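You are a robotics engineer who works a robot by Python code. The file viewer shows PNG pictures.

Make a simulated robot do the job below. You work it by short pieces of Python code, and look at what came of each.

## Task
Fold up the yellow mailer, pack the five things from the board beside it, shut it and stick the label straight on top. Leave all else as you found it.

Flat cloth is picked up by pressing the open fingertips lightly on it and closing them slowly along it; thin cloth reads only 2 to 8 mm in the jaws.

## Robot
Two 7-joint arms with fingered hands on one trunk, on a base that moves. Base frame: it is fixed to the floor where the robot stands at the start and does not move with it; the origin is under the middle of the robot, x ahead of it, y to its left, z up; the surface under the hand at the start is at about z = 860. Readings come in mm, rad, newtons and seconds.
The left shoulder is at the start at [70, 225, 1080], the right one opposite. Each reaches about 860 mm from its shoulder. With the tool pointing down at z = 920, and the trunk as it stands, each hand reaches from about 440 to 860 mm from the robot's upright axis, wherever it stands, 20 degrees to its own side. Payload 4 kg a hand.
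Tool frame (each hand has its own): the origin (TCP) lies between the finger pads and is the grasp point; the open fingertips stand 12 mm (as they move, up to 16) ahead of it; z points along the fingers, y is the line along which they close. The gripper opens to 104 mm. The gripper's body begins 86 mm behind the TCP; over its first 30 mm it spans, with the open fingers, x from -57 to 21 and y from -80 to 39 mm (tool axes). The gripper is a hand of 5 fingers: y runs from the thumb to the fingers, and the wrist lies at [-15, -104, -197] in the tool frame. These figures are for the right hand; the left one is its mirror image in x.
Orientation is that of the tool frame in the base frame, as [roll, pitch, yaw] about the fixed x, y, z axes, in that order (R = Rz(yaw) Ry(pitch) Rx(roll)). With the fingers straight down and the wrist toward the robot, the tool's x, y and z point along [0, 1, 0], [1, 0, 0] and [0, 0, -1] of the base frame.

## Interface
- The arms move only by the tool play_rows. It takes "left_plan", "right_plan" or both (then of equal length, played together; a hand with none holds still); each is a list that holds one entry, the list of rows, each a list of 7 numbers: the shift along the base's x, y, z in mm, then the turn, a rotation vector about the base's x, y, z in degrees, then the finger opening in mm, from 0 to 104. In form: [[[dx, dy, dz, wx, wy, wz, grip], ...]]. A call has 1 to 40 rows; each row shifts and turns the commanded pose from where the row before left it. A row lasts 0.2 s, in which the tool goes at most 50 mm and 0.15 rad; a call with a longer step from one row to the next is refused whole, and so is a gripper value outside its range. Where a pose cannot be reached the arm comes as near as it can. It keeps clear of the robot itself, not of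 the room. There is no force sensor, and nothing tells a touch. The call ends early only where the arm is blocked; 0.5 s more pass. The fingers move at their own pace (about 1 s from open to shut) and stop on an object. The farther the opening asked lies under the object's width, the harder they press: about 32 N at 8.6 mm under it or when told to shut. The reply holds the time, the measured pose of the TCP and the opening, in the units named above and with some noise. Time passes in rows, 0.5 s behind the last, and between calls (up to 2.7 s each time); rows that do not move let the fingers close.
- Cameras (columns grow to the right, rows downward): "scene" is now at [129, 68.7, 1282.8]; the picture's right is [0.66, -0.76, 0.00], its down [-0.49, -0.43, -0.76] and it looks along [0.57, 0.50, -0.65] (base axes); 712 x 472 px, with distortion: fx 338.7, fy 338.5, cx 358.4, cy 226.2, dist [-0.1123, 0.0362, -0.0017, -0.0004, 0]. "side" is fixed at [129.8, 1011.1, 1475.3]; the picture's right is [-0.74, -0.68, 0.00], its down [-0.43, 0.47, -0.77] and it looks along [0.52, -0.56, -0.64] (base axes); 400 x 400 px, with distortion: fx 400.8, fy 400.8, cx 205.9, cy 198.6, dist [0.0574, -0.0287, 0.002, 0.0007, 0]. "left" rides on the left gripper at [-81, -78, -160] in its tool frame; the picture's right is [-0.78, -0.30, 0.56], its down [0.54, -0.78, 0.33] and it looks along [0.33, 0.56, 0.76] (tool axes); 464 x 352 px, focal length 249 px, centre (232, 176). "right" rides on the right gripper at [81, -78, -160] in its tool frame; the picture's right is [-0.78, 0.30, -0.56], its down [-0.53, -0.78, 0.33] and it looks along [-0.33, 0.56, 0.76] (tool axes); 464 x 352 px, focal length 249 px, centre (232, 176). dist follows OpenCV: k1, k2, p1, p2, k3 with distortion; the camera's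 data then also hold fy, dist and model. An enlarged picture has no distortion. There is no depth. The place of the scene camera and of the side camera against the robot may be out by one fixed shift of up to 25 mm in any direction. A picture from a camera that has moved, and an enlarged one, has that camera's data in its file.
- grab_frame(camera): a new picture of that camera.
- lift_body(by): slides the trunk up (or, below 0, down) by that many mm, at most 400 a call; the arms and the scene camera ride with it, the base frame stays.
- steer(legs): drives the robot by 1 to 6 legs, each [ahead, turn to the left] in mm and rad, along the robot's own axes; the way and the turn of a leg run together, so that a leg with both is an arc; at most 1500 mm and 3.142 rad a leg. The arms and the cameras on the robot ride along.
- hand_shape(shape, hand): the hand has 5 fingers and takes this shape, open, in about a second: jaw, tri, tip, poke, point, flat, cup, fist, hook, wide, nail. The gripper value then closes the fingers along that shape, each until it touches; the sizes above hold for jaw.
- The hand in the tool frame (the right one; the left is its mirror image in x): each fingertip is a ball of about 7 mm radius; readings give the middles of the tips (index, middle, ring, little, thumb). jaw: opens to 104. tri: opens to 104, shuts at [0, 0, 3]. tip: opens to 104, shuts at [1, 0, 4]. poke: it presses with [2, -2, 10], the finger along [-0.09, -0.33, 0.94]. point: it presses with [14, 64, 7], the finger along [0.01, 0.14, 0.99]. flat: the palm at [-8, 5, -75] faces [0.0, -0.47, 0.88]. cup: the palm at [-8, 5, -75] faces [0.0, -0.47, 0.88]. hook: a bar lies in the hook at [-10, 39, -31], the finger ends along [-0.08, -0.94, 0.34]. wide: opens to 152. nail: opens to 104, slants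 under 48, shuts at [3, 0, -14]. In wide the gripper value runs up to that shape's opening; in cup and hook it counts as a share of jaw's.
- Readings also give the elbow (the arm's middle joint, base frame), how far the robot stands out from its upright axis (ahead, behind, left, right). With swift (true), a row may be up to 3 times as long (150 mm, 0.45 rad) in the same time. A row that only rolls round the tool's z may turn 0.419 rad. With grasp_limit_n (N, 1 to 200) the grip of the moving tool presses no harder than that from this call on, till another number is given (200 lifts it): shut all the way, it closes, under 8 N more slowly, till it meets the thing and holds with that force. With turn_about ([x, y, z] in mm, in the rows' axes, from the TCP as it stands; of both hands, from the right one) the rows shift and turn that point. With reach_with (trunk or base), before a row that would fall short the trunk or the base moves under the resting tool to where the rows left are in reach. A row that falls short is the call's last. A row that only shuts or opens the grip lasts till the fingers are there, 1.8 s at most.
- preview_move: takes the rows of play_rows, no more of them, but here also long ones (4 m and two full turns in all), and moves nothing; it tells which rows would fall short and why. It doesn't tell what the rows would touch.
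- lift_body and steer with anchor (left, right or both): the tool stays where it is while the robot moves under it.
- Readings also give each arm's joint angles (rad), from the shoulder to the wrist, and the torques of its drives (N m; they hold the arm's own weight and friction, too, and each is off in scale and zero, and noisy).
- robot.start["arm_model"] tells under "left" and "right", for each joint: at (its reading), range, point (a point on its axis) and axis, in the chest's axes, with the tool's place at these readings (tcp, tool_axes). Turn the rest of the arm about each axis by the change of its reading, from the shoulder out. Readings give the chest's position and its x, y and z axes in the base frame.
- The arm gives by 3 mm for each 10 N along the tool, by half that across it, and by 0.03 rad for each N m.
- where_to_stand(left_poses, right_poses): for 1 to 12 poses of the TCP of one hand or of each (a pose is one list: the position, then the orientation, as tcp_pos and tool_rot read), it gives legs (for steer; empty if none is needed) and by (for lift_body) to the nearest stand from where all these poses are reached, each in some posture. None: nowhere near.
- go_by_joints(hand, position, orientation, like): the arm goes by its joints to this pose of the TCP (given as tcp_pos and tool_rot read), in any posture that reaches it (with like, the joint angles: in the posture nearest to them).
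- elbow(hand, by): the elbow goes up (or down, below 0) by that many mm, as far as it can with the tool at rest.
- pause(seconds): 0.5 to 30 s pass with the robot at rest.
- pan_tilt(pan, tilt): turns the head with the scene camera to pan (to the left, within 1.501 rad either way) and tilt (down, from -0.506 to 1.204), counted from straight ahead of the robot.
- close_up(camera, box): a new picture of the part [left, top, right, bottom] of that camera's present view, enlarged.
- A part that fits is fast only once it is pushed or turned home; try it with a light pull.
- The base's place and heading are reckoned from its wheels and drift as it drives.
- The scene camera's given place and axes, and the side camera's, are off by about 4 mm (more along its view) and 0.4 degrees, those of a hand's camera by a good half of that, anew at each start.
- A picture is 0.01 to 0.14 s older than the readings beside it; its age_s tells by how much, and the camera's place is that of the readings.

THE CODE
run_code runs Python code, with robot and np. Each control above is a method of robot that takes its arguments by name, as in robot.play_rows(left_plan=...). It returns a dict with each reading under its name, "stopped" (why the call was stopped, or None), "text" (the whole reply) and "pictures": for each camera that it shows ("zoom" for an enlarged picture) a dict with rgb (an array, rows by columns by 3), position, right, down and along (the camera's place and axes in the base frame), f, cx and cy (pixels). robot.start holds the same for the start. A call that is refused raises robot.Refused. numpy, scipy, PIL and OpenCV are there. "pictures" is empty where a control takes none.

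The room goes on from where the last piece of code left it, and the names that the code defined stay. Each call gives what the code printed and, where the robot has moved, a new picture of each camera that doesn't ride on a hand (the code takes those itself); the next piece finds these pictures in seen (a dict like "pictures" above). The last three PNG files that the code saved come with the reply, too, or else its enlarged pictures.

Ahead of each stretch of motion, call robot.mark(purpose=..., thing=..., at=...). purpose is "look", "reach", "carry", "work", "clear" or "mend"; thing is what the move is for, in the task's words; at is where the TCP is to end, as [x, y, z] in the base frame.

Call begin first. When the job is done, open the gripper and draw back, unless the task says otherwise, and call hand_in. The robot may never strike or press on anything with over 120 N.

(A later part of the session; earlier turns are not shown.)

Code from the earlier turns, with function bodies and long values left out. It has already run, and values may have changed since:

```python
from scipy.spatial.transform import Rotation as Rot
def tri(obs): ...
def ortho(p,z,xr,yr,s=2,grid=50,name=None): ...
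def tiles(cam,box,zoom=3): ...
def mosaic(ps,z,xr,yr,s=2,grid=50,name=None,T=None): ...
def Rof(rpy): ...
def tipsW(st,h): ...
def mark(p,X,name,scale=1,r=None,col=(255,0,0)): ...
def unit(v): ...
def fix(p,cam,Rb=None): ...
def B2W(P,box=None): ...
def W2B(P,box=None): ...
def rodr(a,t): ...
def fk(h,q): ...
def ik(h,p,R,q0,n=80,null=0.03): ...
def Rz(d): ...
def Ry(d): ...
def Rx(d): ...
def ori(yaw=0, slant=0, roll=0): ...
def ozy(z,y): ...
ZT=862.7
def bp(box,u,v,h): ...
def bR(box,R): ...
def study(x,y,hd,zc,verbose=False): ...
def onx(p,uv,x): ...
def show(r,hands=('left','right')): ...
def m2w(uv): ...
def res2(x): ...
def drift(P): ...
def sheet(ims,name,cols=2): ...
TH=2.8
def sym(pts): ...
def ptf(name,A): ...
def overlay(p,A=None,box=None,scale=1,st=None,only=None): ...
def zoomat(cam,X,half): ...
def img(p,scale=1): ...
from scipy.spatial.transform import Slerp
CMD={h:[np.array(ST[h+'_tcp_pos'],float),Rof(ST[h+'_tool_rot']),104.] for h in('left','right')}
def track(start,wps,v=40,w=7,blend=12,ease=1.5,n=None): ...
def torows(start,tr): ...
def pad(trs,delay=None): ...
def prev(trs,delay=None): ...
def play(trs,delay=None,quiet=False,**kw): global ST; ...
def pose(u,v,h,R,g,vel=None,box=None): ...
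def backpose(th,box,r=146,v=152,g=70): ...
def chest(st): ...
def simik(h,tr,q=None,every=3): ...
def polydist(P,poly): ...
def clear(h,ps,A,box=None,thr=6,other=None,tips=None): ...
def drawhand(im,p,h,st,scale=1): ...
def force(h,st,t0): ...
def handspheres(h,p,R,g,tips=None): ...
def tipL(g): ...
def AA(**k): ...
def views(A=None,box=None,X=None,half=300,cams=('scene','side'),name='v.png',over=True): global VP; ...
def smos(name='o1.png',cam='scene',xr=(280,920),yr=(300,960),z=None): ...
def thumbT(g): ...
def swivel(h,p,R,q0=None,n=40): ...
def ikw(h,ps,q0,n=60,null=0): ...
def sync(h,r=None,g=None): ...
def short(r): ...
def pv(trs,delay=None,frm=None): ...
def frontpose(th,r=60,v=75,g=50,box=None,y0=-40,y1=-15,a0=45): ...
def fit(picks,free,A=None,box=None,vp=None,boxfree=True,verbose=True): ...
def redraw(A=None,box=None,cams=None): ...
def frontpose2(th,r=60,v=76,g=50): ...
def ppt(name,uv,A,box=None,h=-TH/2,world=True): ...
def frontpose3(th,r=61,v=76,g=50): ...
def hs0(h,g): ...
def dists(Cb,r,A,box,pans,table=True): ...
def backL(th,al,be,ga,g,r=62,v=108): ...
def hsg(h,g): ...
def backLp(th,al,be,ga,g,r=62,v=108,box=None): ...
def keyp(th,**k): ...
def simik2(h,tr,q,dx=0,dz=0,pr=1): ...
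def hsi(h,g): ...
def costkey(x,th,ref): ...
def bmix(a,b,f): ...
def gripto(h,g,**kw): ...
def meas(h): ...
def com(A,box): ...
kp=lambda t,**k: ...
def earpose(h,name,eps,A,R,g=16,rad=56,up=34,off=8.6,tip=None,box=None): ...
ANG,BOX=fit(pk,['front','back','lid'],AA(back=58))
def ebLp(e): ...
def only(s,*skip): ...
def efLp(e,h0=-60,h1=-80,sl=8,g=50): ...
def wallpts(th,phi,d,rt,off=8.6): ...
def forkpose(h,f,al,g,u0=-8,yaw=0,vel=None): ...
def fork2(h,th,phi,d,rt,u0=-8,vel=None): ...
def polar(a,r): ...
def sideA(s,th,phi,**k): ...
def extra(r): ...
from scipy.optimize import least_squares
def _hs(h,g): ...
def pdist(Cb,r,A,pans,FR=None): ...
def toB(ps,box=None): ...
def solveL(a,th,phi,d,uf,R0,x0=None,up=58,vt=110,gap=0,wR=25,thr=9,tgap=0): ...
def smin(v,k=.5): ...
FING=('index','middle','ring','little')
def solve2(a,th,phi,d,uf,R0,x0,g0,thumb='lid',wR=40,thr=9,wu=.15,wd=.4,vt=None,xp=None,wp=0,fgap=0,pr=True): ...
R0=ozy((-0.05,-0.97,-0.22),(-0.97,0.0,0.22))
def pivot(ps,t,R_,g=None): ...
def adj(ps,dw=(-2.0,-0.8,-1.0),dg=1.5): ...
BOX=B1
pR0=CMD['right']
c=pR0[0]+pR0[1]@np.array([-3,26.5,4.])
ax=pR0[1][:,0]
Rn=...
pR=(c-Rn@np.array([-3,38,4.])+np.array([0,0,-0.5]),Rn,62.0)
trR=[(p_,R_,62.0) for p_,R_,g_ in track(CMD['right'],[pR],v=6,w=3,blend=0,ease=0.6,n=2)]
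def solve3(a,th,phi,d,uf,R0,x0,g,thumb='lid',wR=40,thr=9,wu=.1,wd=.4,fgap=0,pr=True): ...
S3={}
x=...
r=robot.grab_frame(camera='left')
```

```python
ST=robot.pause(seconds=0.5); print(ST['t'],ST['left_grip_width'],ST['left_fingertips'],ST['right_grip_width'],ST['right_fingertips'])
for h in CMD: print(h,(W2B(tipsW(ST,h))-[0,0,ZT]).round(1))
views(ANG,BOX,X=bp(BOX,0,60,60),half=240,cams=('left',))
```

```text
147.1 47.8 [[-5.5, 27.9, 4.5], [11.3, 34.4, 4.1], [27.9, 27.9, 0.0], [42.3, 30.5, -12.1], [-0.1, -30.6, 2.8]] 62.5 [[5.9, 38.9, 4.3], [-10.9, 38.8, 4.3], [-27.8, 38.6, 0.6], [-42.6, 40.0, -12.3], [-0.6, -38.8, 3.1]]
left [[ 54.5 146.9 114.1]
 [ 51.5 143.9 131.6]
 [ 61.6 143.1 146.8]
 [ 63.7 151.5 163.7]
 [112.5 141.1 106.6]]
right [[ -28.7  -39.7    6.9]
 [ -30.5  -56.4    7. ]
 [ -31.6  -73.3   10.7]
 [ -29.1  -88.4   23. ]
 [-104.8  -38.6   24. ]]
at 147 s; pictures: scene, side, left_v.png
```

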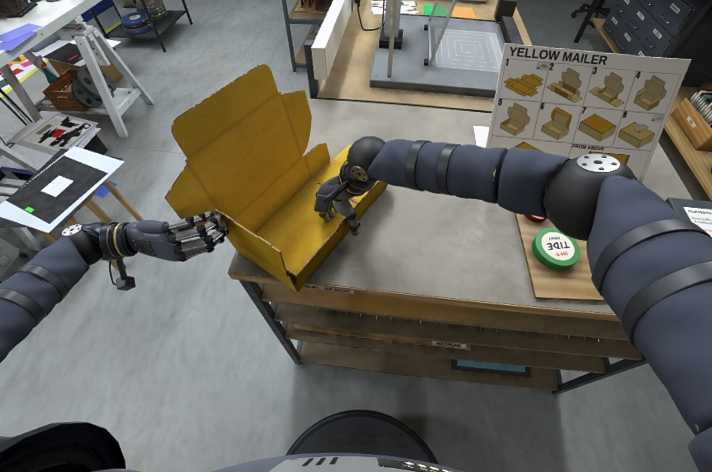

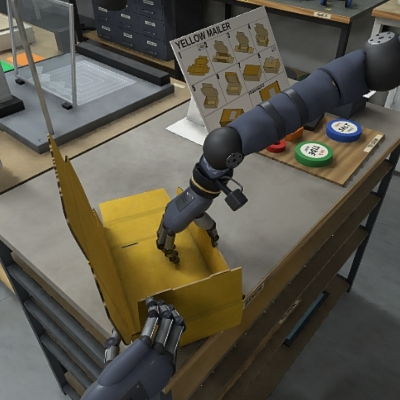

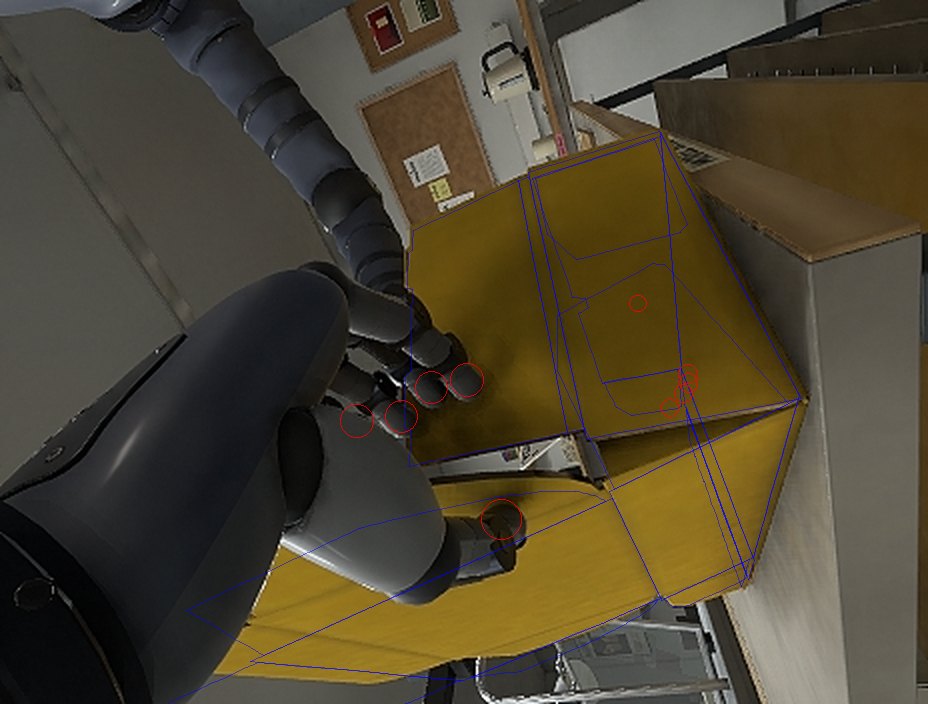

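```python
S3={}; x=np.r_[56,140,112,0,0,0]
for st in [(86,90,3,40),(86,90,20,38),(86,90,40,36),(86,90,60,34),(86,90,80,32),(86,90,100,30)]:
    ps,x,A=solve3(*st,12,R0,x,74,pr=False); S3[st[:3]]=(ps,x,A)
def adj(ps,dw=(-0.8,-1.8,-0.8)): return (ps[0]+np.array(dw),ps[1],ps[2])
def cg(tr,g): return [(a,b,float(g)) for a,b,_ in tr]
trL=cg(track(CMD['left'],[adj(S3[(86,90,3)][0]),adj(S3[(86,90,20)][0])],v=8,blend=3),74)
ax=CMD['right'][1][:,0]; Rn=max([rodr(ax,np.radians(s))@CMD['right'][1] for s in(1.8,-1.8)],key=lambda R:R[2,2])
pR=pivot(CMD['right'],(-3,38,4),Rn); pR=(pR[0]-[0,0,.7],pR[1],62.)
trR=track(CMD['right'],[pR],v=2,w=1,blend=0,n=3)
if pv({'left':trL,'right':trR}):
    robot.mark(purpose='work',thing='yellow mailer: hold the back wall up and start rolling the left wall over',at=[float(v) for v in trL[-1][0]])
    r=play({'left':trL,'right':trR},quiet=True); print(r['left_grip_width'])
    views(S3[(86,90,20)][2],BOX,X=bp(BOX,0,60,60),half=240,cams=('scene','side','left'))
```

```text
7 rows; every row is in reach left 
left off [-0.77  1.85  3.28] [-0.1  -0.21 -0.14] tips [[-5.2, 38.0, 3.3], [10.6, 39.8, 3.7], [28.4, 38.1, -0.2], [42.1, 38.6, -12.6], [0.1, -34.6, 2.8]]
right off [-0.07  3.48  8.86] [ 1.58 -0.98 -0.18] tips [[5.9, 38.9, 4.3], [-11.4, 37.8, 4.5], [-27.8, 38.6, 0.6], [-42.6, 40.0, -12.3], [-0.6, -38.8, 3.1]]
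61.5
at 149 s; pictures: scene, side, scene_v.png, side_v.png, left_v.png
```

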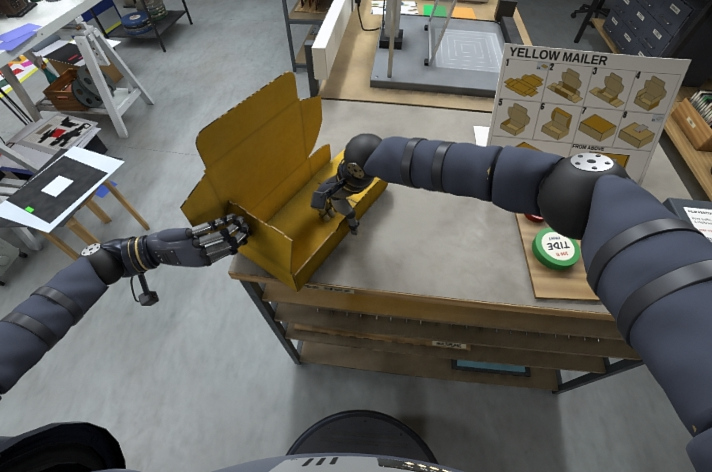

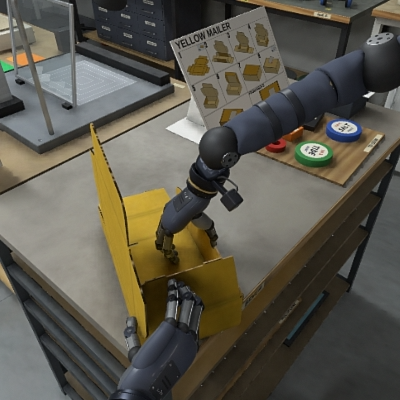

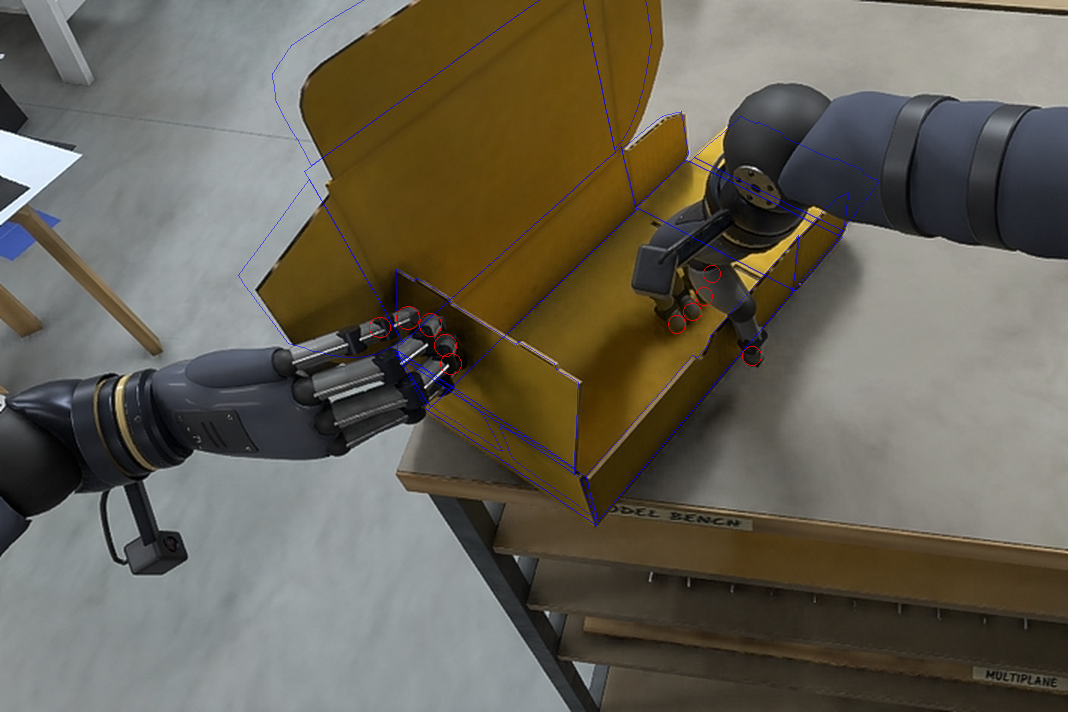

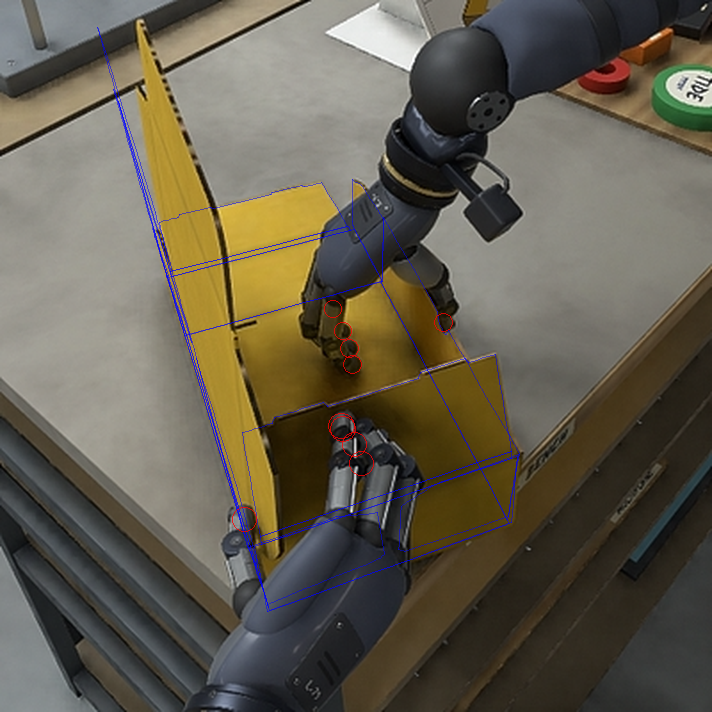

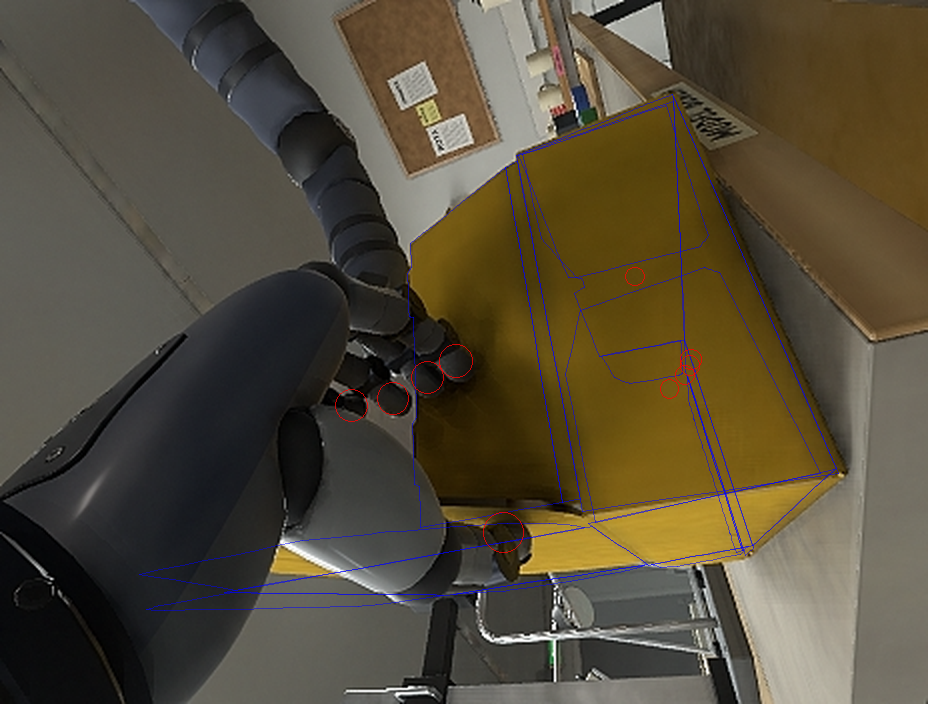

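```python
S4={}; x=np.r_[62,128,108,0,0,0]
for st in [(86,90,30,37),(86,90,45,36),(86,90,62,34),(86,90,80,32),(86,90,100,30)]:
    ps,x,A=solve3(*st,22,R0,x,62); S4[st[:3]]=(ps,x,A)
def adjb(ps,du=3.0,dv=-1.5,dh=-2.0): return (ps[0]+bR(BOX,np.eye(3))@np.array([du,dv,dh]),ps[1],ps[2])
trL=cg(track(CMD['left'],[adjb(S4[k][0]) for k in list(S4)[:4]],v=6,blend=2),74)
if pv({'left':trL}):
    robot.mark(purpose='work',thing='yellow mailer: roll the left wall over the ears',at=[float(v) for v in trL[-1][0]])
    r=play({'left':trL},quiet=True); print(r['left_grip_width']); print((W2B(tipsW(ST,'left'))-[0,0,ZT]).round(1))
    views(S4[(86,90,80)][2],BOX,X=bp(BOX,0,80,60),half=170,cams=('scene','side','left'))
```

```text
(86, 90, 30) cost 9.8 p [ 62. 123. 105.] y [-0.97 -0.03  0.26] z [-0.02 -0.98 -0.19] | thumb [ 99. 121.  94.] index [ 23. 120. 108.] d [29. 45. 59. 69.] gap [ 0.   4.8 14.4 31.4]
       lid/thumbtip:0.6 inL/indextip:0.0 inL/middletip:4.8 flL/thumbtip:0.1 flL/thumb:3.3
(86, 90, 45) cost 17.0 p [ 61. 118.  99.] y [-0.96 -0.04  0.27] z [-0.01 -0.98 -0.18] | thumb [ 99. 116.  88.] index [ 23. 114. 102.] d [25. 39. 50. 55.] gap [ 0.   8.8 21.9 40.9]
       lid/thumbtip:0.0 inL/indextip:0.0 flL/thumbtip:0.2 flL/thumb:3.0
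(86, 90, 62) cost 20.3 p [ 61. 113.  92.] y [-0.96 -0.03  0.28] z [-0.02 -0.98 -0.17] | thumb [ 99. 111.  80.] index [ 23. 110.  96.] d [22. 33. 39. 39.] gap [-0.  12.5 28.2 47.9]
       back/thumbtip:4.1 lid/thumbtip:0.0 inL/indextip:-0.0 flL/thumbtip:1.4 flL/thumb:3.4
(86, 90, 80) cost 18.0 p [ 61. 109.  85.] y [-0.96 -0.03  0.27] z [-0.02 -0.99 -0.17] | thumb [ 98. 107.  74.] index [ 23. 105.  90.] d [21. 27. 29. 22.] gap [-0.1 15.1 32.2 50.7]
       back/thumbtip:0.5 lid/thumbtip:0.0 inL/indextip:-0.1 inL/index:6.0 flL/thumbtip:2.5 flL/thumb:3.8
(86, 90, 100) cost 20.4 p [ 61. 106.  78.] y [-0.96 -0.07  0.27] z [ 0.01 -0.98 -0.22] | thumb [ 98. 106.  67.] index [ 22. 101.  82.] d [21. 22. 18.  6.] gap [ 0.2 16.5 33.3 48.9]
       back/thumbtip:0.1 back/thumb:5.0 lid/thumbtip:1.4 ebL/thumbtip:5.0 spL/index:1.7 spL/indextip:3.5 inL/indextip:0.2 inL/index:1.3 flL/thumbtip:3.9 flL/thumb:4.6
8 rows; every row is in reach left 
left off [-0.53  2.42  3.82] [-0.35 -0.23 -0.34] tips [[-6.4, 46.4, 3.3], [10.3, 44.1, 3.7], [27.1, 43.8, 0.4], [43.3, 45.6, -13.8], [0.2, -45.1, 3.1]]
right off [-0.77  5.88  6.96] [ 1.5  -1.   -0.12] tips 
75.9
[[ 19.6 105.2  93.5]
 [ 26.4 102.1 108.6]
 [ 31.5 102.6 125. ]
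 [ 34.6 113.9 143.2]
 [109.3 106.7  74.3]]
at 151 s; pictures: scene, side, scene_v.png, side_v.png, left_v.png
```

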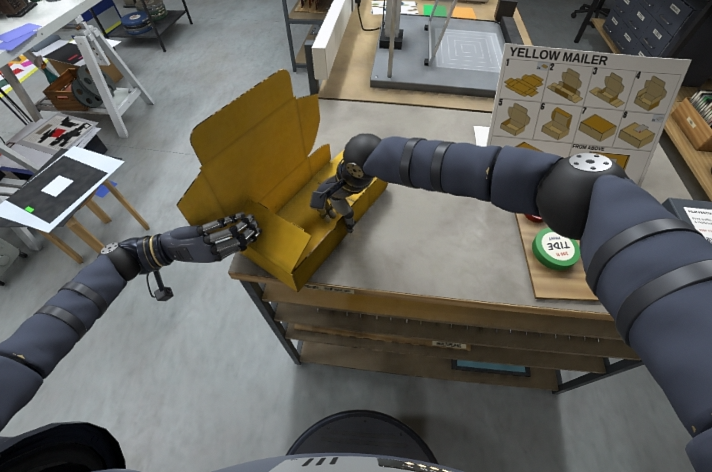

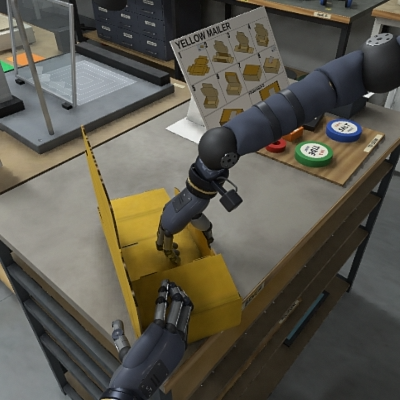

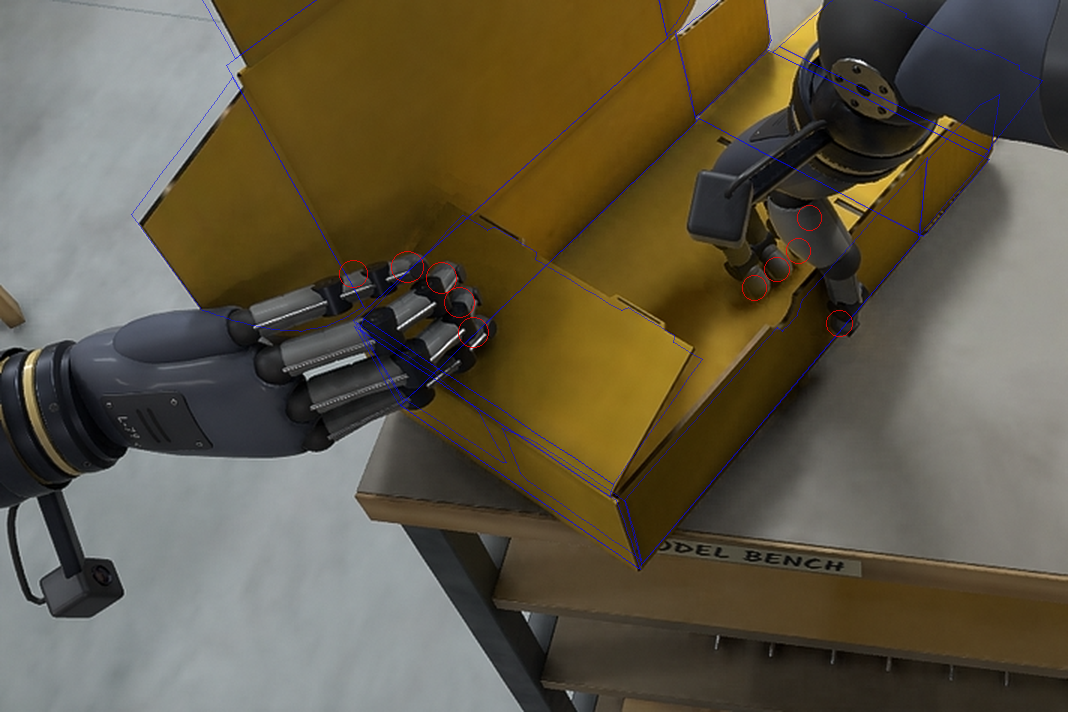

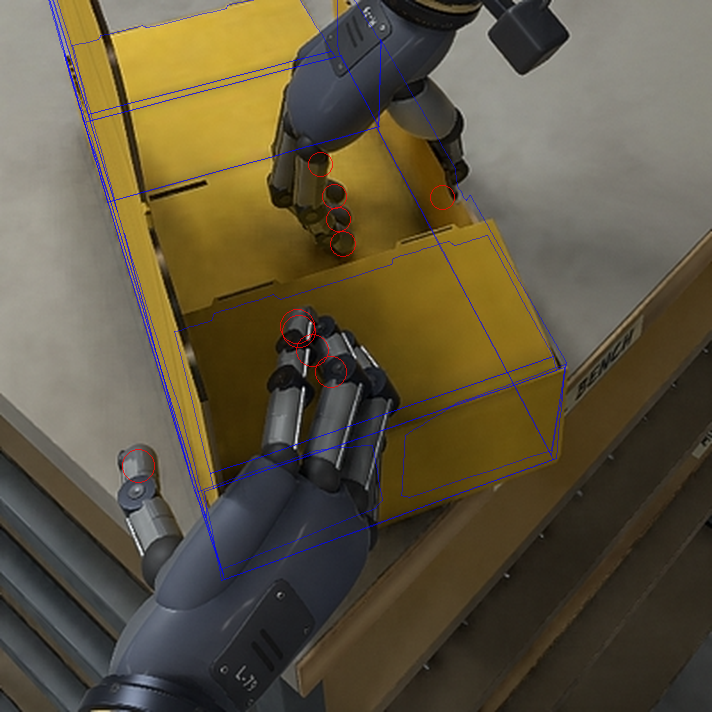

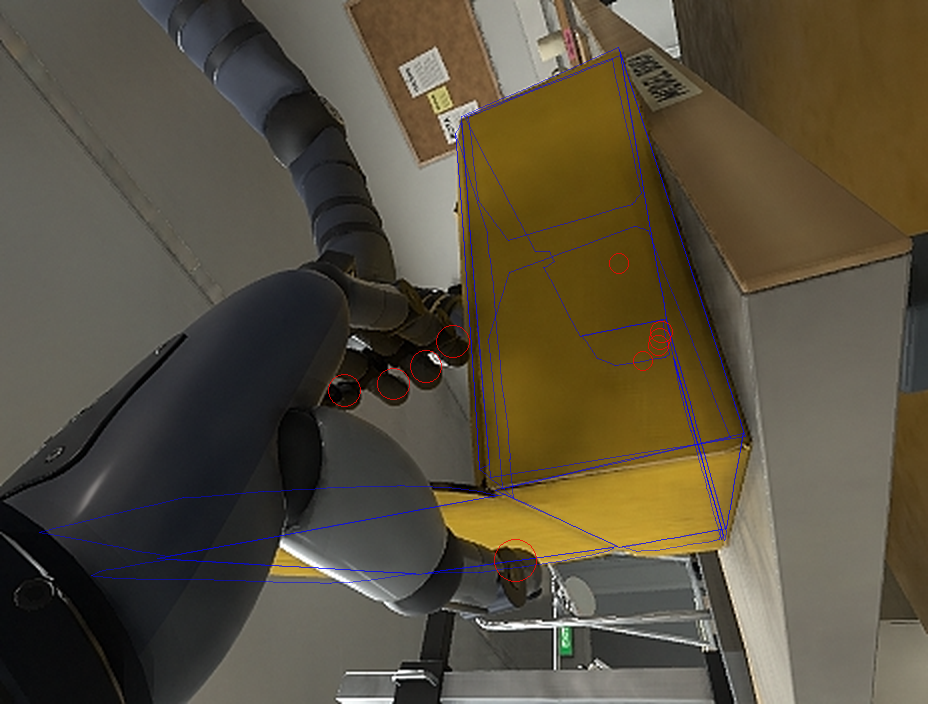

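```python
ANG.update(back=88,front=88,efL=90,ebL=90,outL=90,spL=37,inL=37,flL=1,lid=2.5)
RA=toB(CMD['left'])[1]
def forkg(phi,g,al,u0):
    # thumb tip on the outer wall, fingertips on the inner wall, for a given opening and lean
    L=g+15; vt=128.5+9.4; vf=vt-L*np.cos(np.radians(al))
    f0,_=wallpts(90,phi,0,0); f1,_=wallpts(90,phi,1,0); d=(vf-f0[0])/(f1[0]-f0[0]); f=f0+d*(f1-f0)
    print('  fork phi',phi,'d %.0f'%d,'finger',f.round(),'thumb h %.0f'%(f[1]-L*np.sin(np.radians(al))))
    return forkpose('left',f,al,g,u0)
FK=[forkg(110,50,24,4),forkg(122,50,16,3),forkg(134,50,8,2),forkg(141,50,3,2)]
RF=toB(FK[0])[1]; Ry1=Rz(30)@RA; sl=Slerp([0,1],Rot.from_matrix([Ry1,RF]))
x=np.r_[toB(CMD['left'])[0],0,0,0]; SW=[]
for R_,phi,d,uf,g in [(Rz(12)@RA,92,24,16,74),(Ry1,100,27,12,74),(sl(.25).as_matrix(),103,32,8,68),(sl(.5).as_matrix(),105,37,4,62),(sl(.75).as_matrix(),108,42,1,56)]:
    ps,x,A=solve3(88,90,phi,d,uf,R_,x,g,thumb='free',wR=80); SW.append((ps,A)); x=x.copy(); x[3:6]=0
wp=[adjb(s[0],0,-1.5,-2.5) for s in SW]+[adjb(f,0,-1.5,-1.5) for f in FK]
trL=track(CMD['left'],wp,v=10,w=6,blend=3)
gs=[74.]
for t in trL: gs.append(min(gs[-1],50+6*np.round((t[2]-50)/6)))
trL=[(a,b,float(g)) for (a,b,_),g in zip(trL,gs[1:])]; print(gs)
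for f,phi in zip(FK,(110,122,134,141)): print(clear('left',f,sideA('L',90,phi),thr=5,other=meas('right')))
simik2('left',trL,np.array(ST['left_joint angles']),pr=3); pv({'left':trL})
```

```text
fork phi 110 d 44 finger [79. 69.] thumb h 43
  fork phi 122 d 51 finger [75. 56.] thumb h 38
  fork phi 134 d 60 finger [74. 40.] thumb h 31
  fork phi 141 d 68 finger [73. 27.] thumb h 24
(88, 90, 92) cost 1.3 p [ 59. 112.  79.] y [-0.93 -0.23  0.27] z [ 0.19 -0.97 -0.18] | thumb [101. 120.  66.] index [17. 99. 85.] d [25. 26. 24. 11.] gap [ 0.1 16.2 33.1 49.7]
       back/thumbtip:5.0 spL/index:3.3 inL/indextip:0.1 inL/index:2.1
(88, 90, 100) cost 18.1 p [ 48. 126.  76.] y [-0.81 -0.52  0.27] z [ 0.48 -0.85 -0.21] | thumb [ 86. 146.  63.] index [ 12. 100.  82.] d [22. 21. 15.  1.] gap [ 0.5 16.3 32.7 47.9]
       spL/index:1.5 spL/indextip:5.5 inL/indextip:0.5 inL/index:1.0
(88, 90, 103) cost 0.0 p [ 37. 118.  67.] y [-0.65 -0.63  0.42] z [ 0.47 -0.77 -0.42] | thumb [ 66. 142.  48.] index [ 8. 90. 78.] d [32. 31. 25. 13.] gap [-0.  13.5 28.5 44.7]
       outL/thumbtip:5.0 inL/indextip:-0.0 inL/index:4.9
(88, 90, 105) cost 0.0 p [ 25. 116.  62.] y [-0.45 -0.74  0.5 ] z [ 0.38 -0.66 -0.65] | thumb [ 43. 142.  41.] index [ 4. 85. 75.] d [37. 37. 32. 23.] gap [-0.   9.7 22.2 38.4]
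       outL/thumbtip:5.0 inL/indextip:-0.0
(88, 90, 108) cost 0.3 p [ 14. 113.  60.] y [-0.22 -0.84  0.49] z [ 0.22 -0.53 -0.82] | thumb [ 22. 142.  39.] index [ 1. 82. 72.] d [40. 40. 37. 29.] gap [-0.   4.9 13.4 27.7]
       outL/thumbtip:4.6 inL/indextip:-0.0 inL/middletip:4.9
[74.0, 74.0, 74.0, 74.0, 74.0, 74.0, 74.0, 74.0, np.float64(68.0), np.float64(68.0), np.float64(68.0), np.float64(62.0), np.float64(62.0), np.float64(62.0), np.float64(56.0), np.float64(56.0), np.float64(56.0), np.float64(50.0), np.float64(50.0), np.float64(50.0), np.float64(50.0), np.float64(50.0), np.float64(50.0), np.float64(50.0)]
ebL/thumbtip:4.1 outL/thumbtip:0.8 inL/middletip:0.1 inL/indextip:0.4 inL/ringtip:3.8
ebL/thumbtip:4.1 outL/thumbtip:0.7 inL/middletip:0.1 inL/indextip:0.4 inL/ringtip:3.6
ebL/thumbtip:4.2 outL/thumbtip:0.6 inL/middletip:0.1 inL/indextip:0.4 inL/ringtip:3.4
ebL/thumbtip:4.1 outL/thumbtip:0.5 inL/middletip:0.1 inL/indextip:0.4 inL/ringtip:3.3
   0 [-0.02  0.85 -0.29  1.43 -0.5   1.07 -0.06] 0.0 0.94 elbow [   1.  972. 1076.]
   3 [-0.27  0.82 -0.2   1.69 -0.37  0.66 -0.22] 0.0 0.82 elbow [ -55.  962. 1074.]
   6 [-0.39  0.75 -0.17  1.86 -0.26  0.34 -0.27] 0.0 0.65 elbow [ -86.  943. 1065.]
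   9 [-0.36  0.8  -0.24  1.95 -0.09  0.11 -0.13] 0.0 0.56 elbow [ -77.  955. 1073.]
   12 [-0.3   0.87 -0.3   2.03  0.07 -0.11  0.06] 0.0 0.48 elbow [ -61.  971. 1085.]
   15 [-0.19  0.95 -0.39  2.07  0.23 -0.28  0.28] 0.0 0.44 elbow [ -35.  990. 1102.]
   18 [ 0.    1.04 -0.55  2.07  0.45 -0.43  0.46] 0.0 0.44 elbow [   1. 1007. 1123.]
   21 [ 0.31  0.99 -0.78  2.01  0.67 -0.79  0.37] 0.0 0.51 elbow [  57. 1001. 1122.]
   22 [ 0.34  0.98 -0.8   1.99  0.68 -0.82  0.36] 0.0 0.52 elbow [  63.  999. 1121.]
23 rows; every row is in reach left
at 151 s; pictures: scene, side
```

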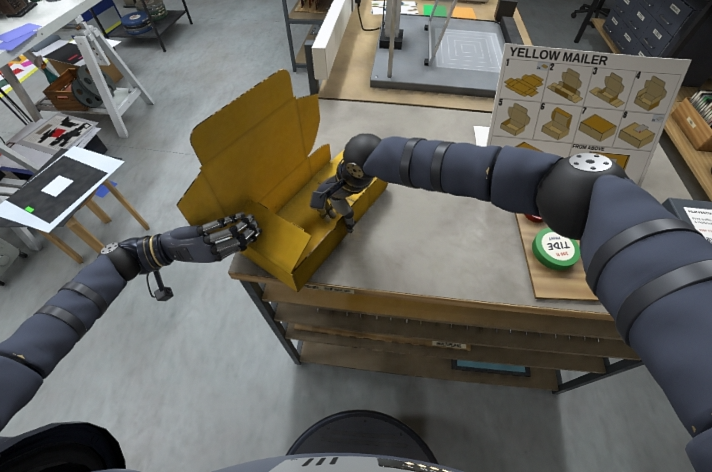

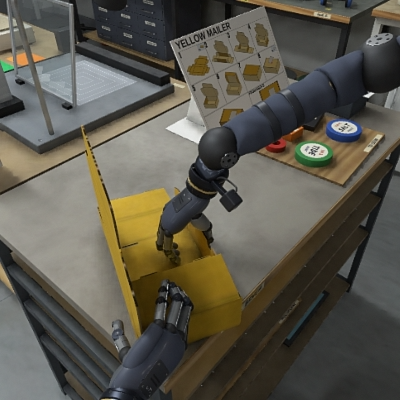

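```python
FK=[forkg(110,50,24,4),forkg(120,50,17,3),forkg(130,50,10,2)]
wp=[adjb(s[0],du,-1.0,-2.5) for s,du in zip(SW,(5,7,2,0,0))]+[adjb(f,0,0,-1.5) for f in FK]
trL=track(CMD['left'],wp,v=10,w=6,blend=2)
gs=[74.]
for t in trL: gs.append(min(gs[-1],50+6*np.round((t[2]-50)/6)))
trL=[(a,b,float(g)) for (a,b,_),g in zip(trL,gs[1:])]
for t in trL[1:9]: print(only(clear('left',t,sideA('L',90,100),thr=5),'inL','spL'))
if pv({'left':trL}):
    robot.mark(purpose='work',thing='yellow mailer: roll the left inner wall down',at=[float(v) for v in trL[-1][0]])
    r=play({'left':trL}); print(extra(r)); print((W2B(tipsW(ST,'left'))-[0,0,ZT]).round(1))
    views(sideA('L',90,130),BOX,X=bp(BOX,0,80,60),half=170,cams=('scene','side','right'))
```

```text
fork phi 110 d 44 finger [79. 69.] thumb h 43
  fork phi 120 d 49 finger [76. 59.] thumb h 40
  fork phi 130 d 56 finger [74. 46.] thumb h 34






outL/thumbtip:4.7
outL/thumbtip:4.1
22 rows; every row is in reach left 
t 156.0 stopped: None base [-39.2, 498.2, 0.075] chest z 1300.5
left [401.0, 750.6, 908.6] [2.965, -0.001, 1.121] grip 47.9 jaw 
   q [0.309, 1.079, -0.826, 2.047, 0.586, -0.641, 0.478] tau [6.4, 7.75, 7.23, 2.65, 0.12, 0.44, 0.07] elbow [51.2, 1018.7, 1143.4]
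right [502.8, 621.3, 883.6] [-2.902, 0.0, 2.586] grip 64.5 jaw 
   q [1.283, 0.04, -1.785, 1.066, 1.346, -0.841, 0.176] tau [11.31, -1.72, 0.73, -0.52, -0.45, 0.11, -0.11] elbow [354.7, 309.2, 1202.0]
left off [-0.17  2.1   3.33] [ 0.   -0.13 -0.01] tips [[-6.0, 32.9, 4.7], [10.8, 29.9, 4.2], [27.7, 25.7, 1.2], [43.7, 28.0, -11.3], [0.0, -33.1, 2.5]]
right off [-1.37  1.78  8.36] [ 1.34 -0.83  0.05] tips 
["left joints allow a turn about the tool's z of: [3.665, -2.094]"]
[[ -2.2  73.9  47. ]
 [ 14.6  77.   47. ]
 [ 31.5  81.6  49.3]
 [ 47.5  81.6  62. ]
 [  3.8 139.3  37.6]]
at 156 s; pictures: scene, side, scene_v.png, side_v.png, right_v.png
```

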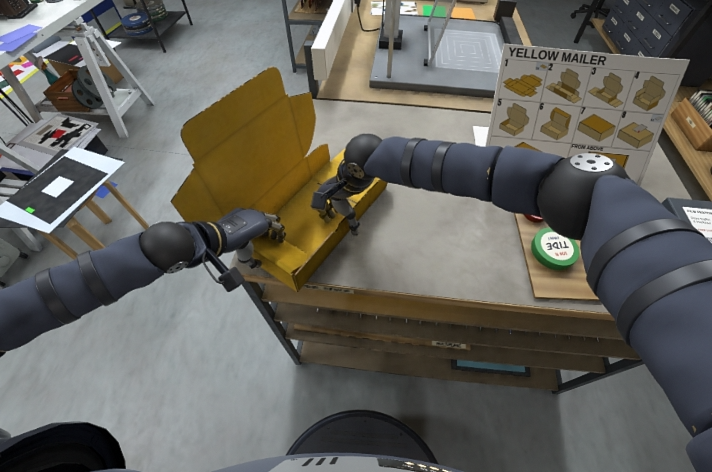

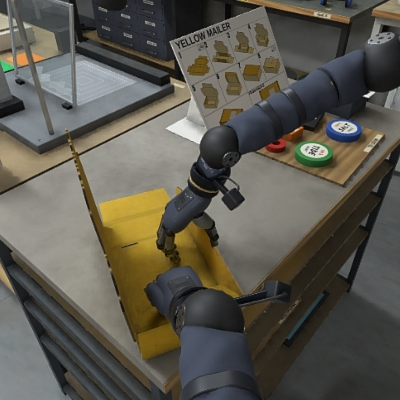

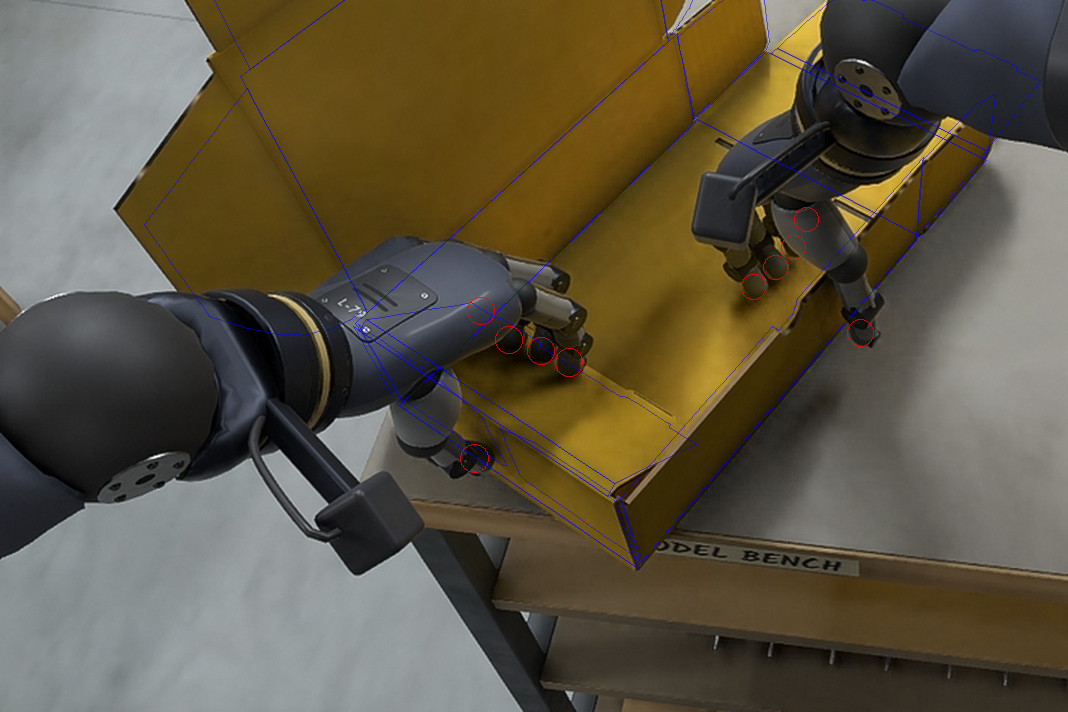

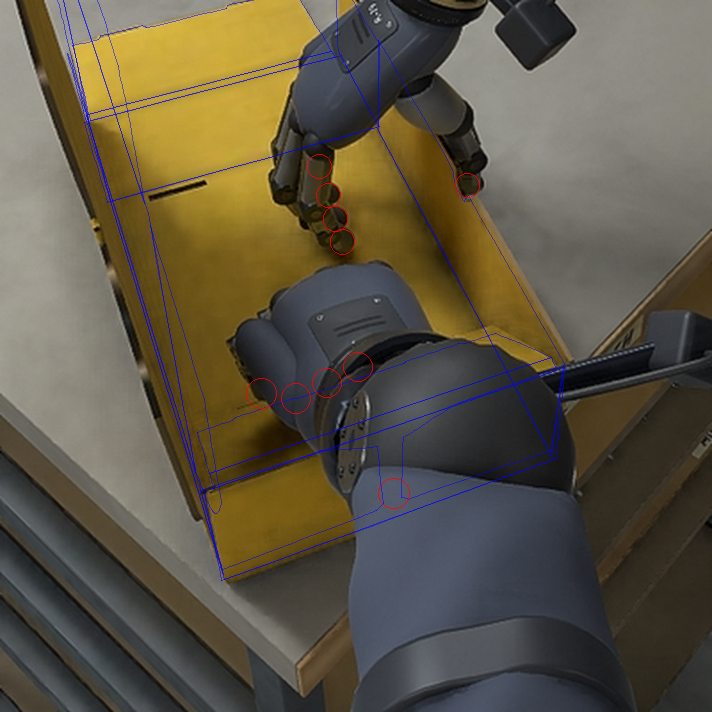

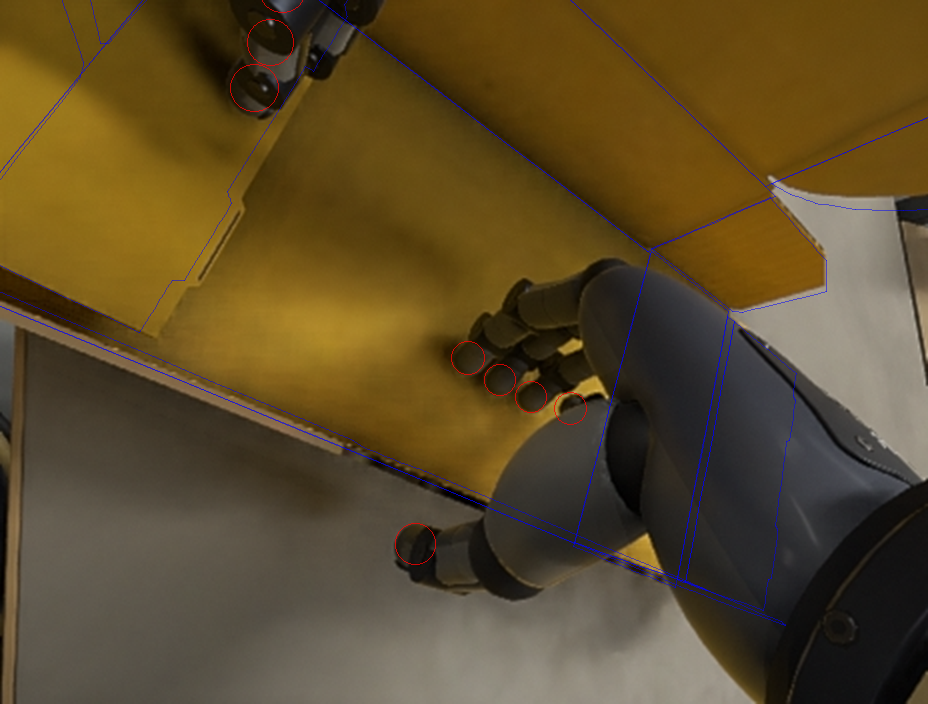

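```python
Rf=ori(-90,0)
pm=pose(2,115.5,39,ori(-90,5),26); pf=pose(2,124.5,35,Rf,0)
print(clear('left',(pf[0],pf[1],9.),sideA('L',90,180),thr=4,other=meas('right')))
trL=track(CMD['left'],[pm,pf],v=4,w=3,blend=1,ease=0.8,n=6)
gs=[42,33,24,15,6,0]; trL=[(a,b,float(g)) for (a,b,_),g in zip(trL,gs)]; trL+=[trL[-1]]*2
if pv({'left':trL}):
    robot.mark(purpose='work',thing='yellow mailer: press the left inner wall out against the ears',at=[float(v) for v in pf[0]])
    r=play({'left':trL},grasp_limit_n=12); print(extra(r)); print((W2B(tipsW(ST,'left'))-[0,0,ZT]).round(1))
    views(sideA('L',90,180),BOX,X=bp(BOX,0,100,40),half=130,cams=('scene','right','left'))
```

```text
ebL/thumbtip:3.3 ebL/middletip:4.0 outL/thumbtip:-0.4 inL/middletip:0.6 inL/indextip:0.6 inL/ringtip:1.3 inL/littletip:3.7
8 rows; every row is in reach left 
t 158.4 stopped: None base [-39.2, 498.2, 0.075] chest z 1301.2
left [385.7, 757.7, 899.2] [3.14, -0.001, 1.117] grip 31.9 jaw 
   q [0.401, 1.063, -0.88, 2.04, 0.719, -0.833, 0.408] tau [7.97, 8.45, 7.48, 3.15, 0.16, 0.25, 0.01] elbow [65.5, 1015.7, 1148.6]
right [502.5, 622.6, 884.1] [-2.903, -0.002, 2.591] grip 66.0 jaw 
   q [1.283, 0.042, -1.784, 1.072, 1.344, -0.84, 0.18] tau [11.45, -0.13, -0.31, -0.31, -0.63, -0.41, -0.06] elbow [354.7, 309.2, 1202.0]
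left off [1.11 1.2  1.5 ] [ 0.01 -0.11 -0.24] tips [[-6.3, 22.3, 4.6], [11.7, 23.5, 3.9], [27.7, 24.8, -0.1], [43.7, 19.8, -12.1], [-0.8, -17.9, 1.9]]
right off [-1.67  3.08  8.86] [ 1.45 -0.76  0.34] tips 
["left joints allow a turn about the tool's z of: [3.491, -1.571]"]
[[ -2.8 101.7  31.9]
 [ 15.2 100.5  32.6]
 [ 31.2  99.1  36.7]
 [ 47.2 104.1  48.7]
 [  2.8 141.9  34.6]]
at 159 s; pictures: scene, side, scene_v.png, right_v.png, left_v.png
```

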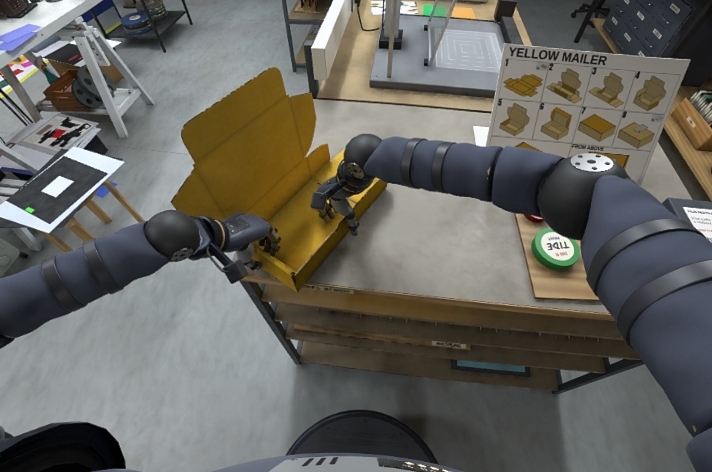

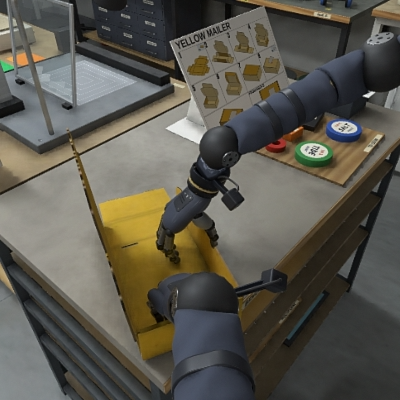

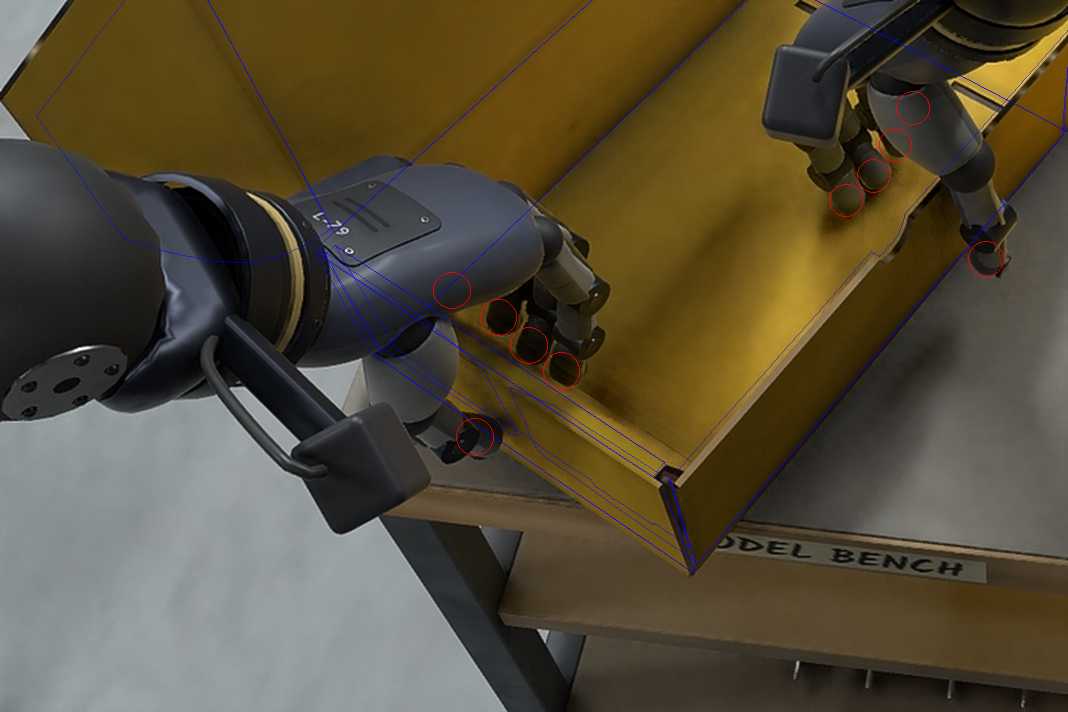

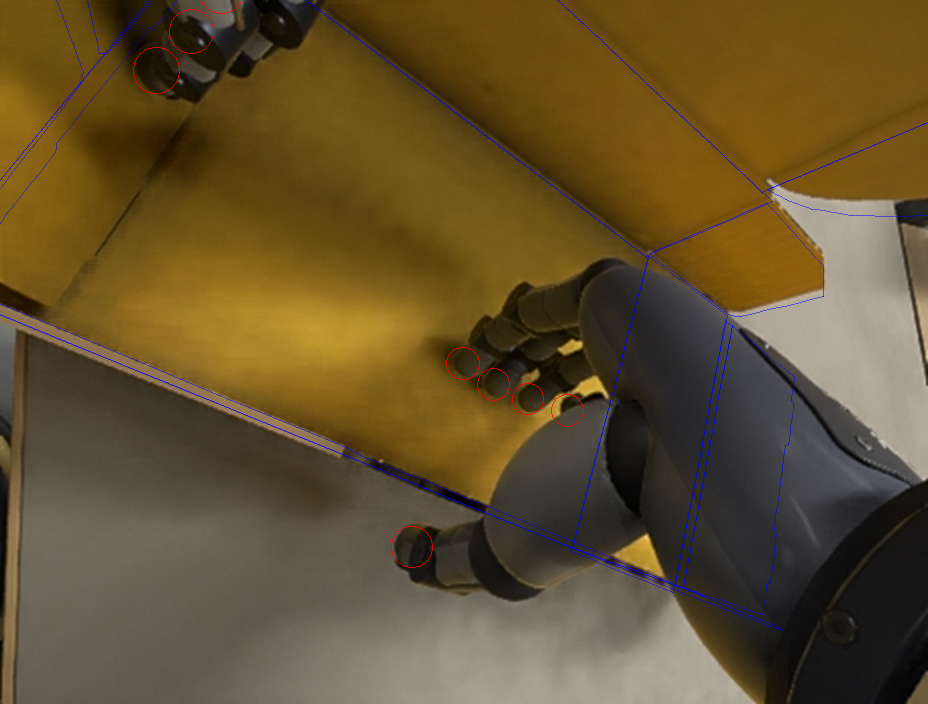

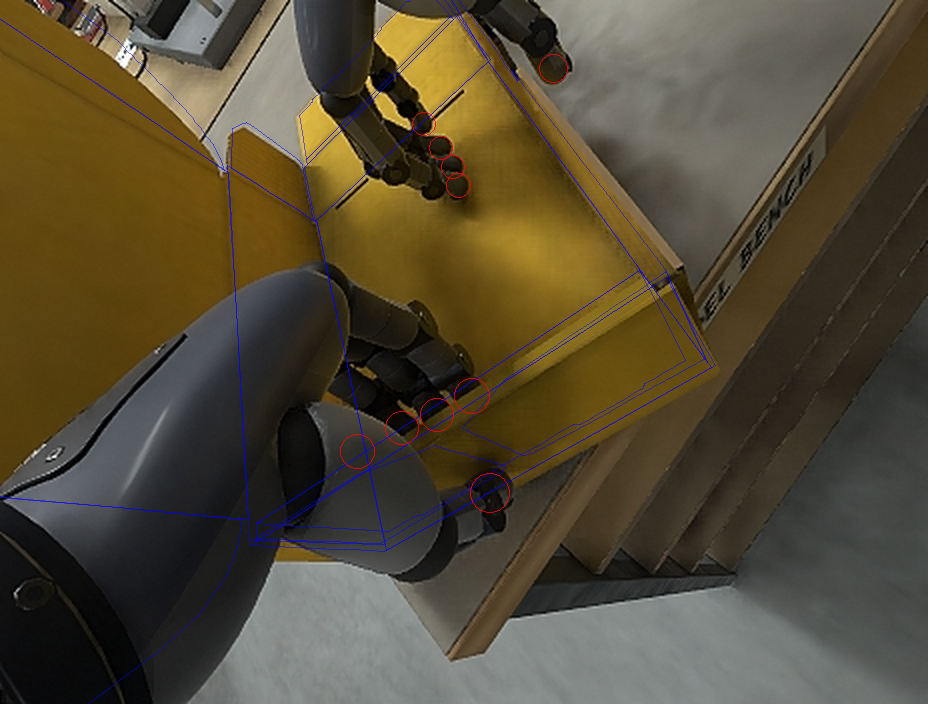

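```python
ST=robot.pause(seconds=0.5); print(ST['left_grip_width'],(W2B(tipsW(ST,'left'))-[0,0,ZT]).round(1))
A_=sideA('L',88,162,front=85,back=83)
z1=zoomat('scene',bp(BOX,-75,120,60),45); z2=zoomat('right',bp(BOX,-35,105,15),55); z3=zoomat('left',bp(BOX,-75,125,60),40); z4=zoomat('side',bp(BOX,70,120,50),70)
sheet([img(z1,1),img(z2,1.5),img(z3,1.5),img(z4,1.3)],'a.png')
sheet([overlay(z1,A_,BOX,1,ST),overlay(z2,A_,BOX,1.5,ST),overlay(z3,A_,BOX,1.5,ST),overlay(z4,A_,BOX,1.3,ST)],'b.png')
```

```text
22.9 [[ -2.6 105.7  32.5]
 [ 14.3 105.1  32.5]
 [ 31.2  99.3  36.8]
 [ 46.6 109.1  48.6]
 [  2.8 139.   34.9]]
at 160 s; pictures: scene, side, a.png, b.png
```

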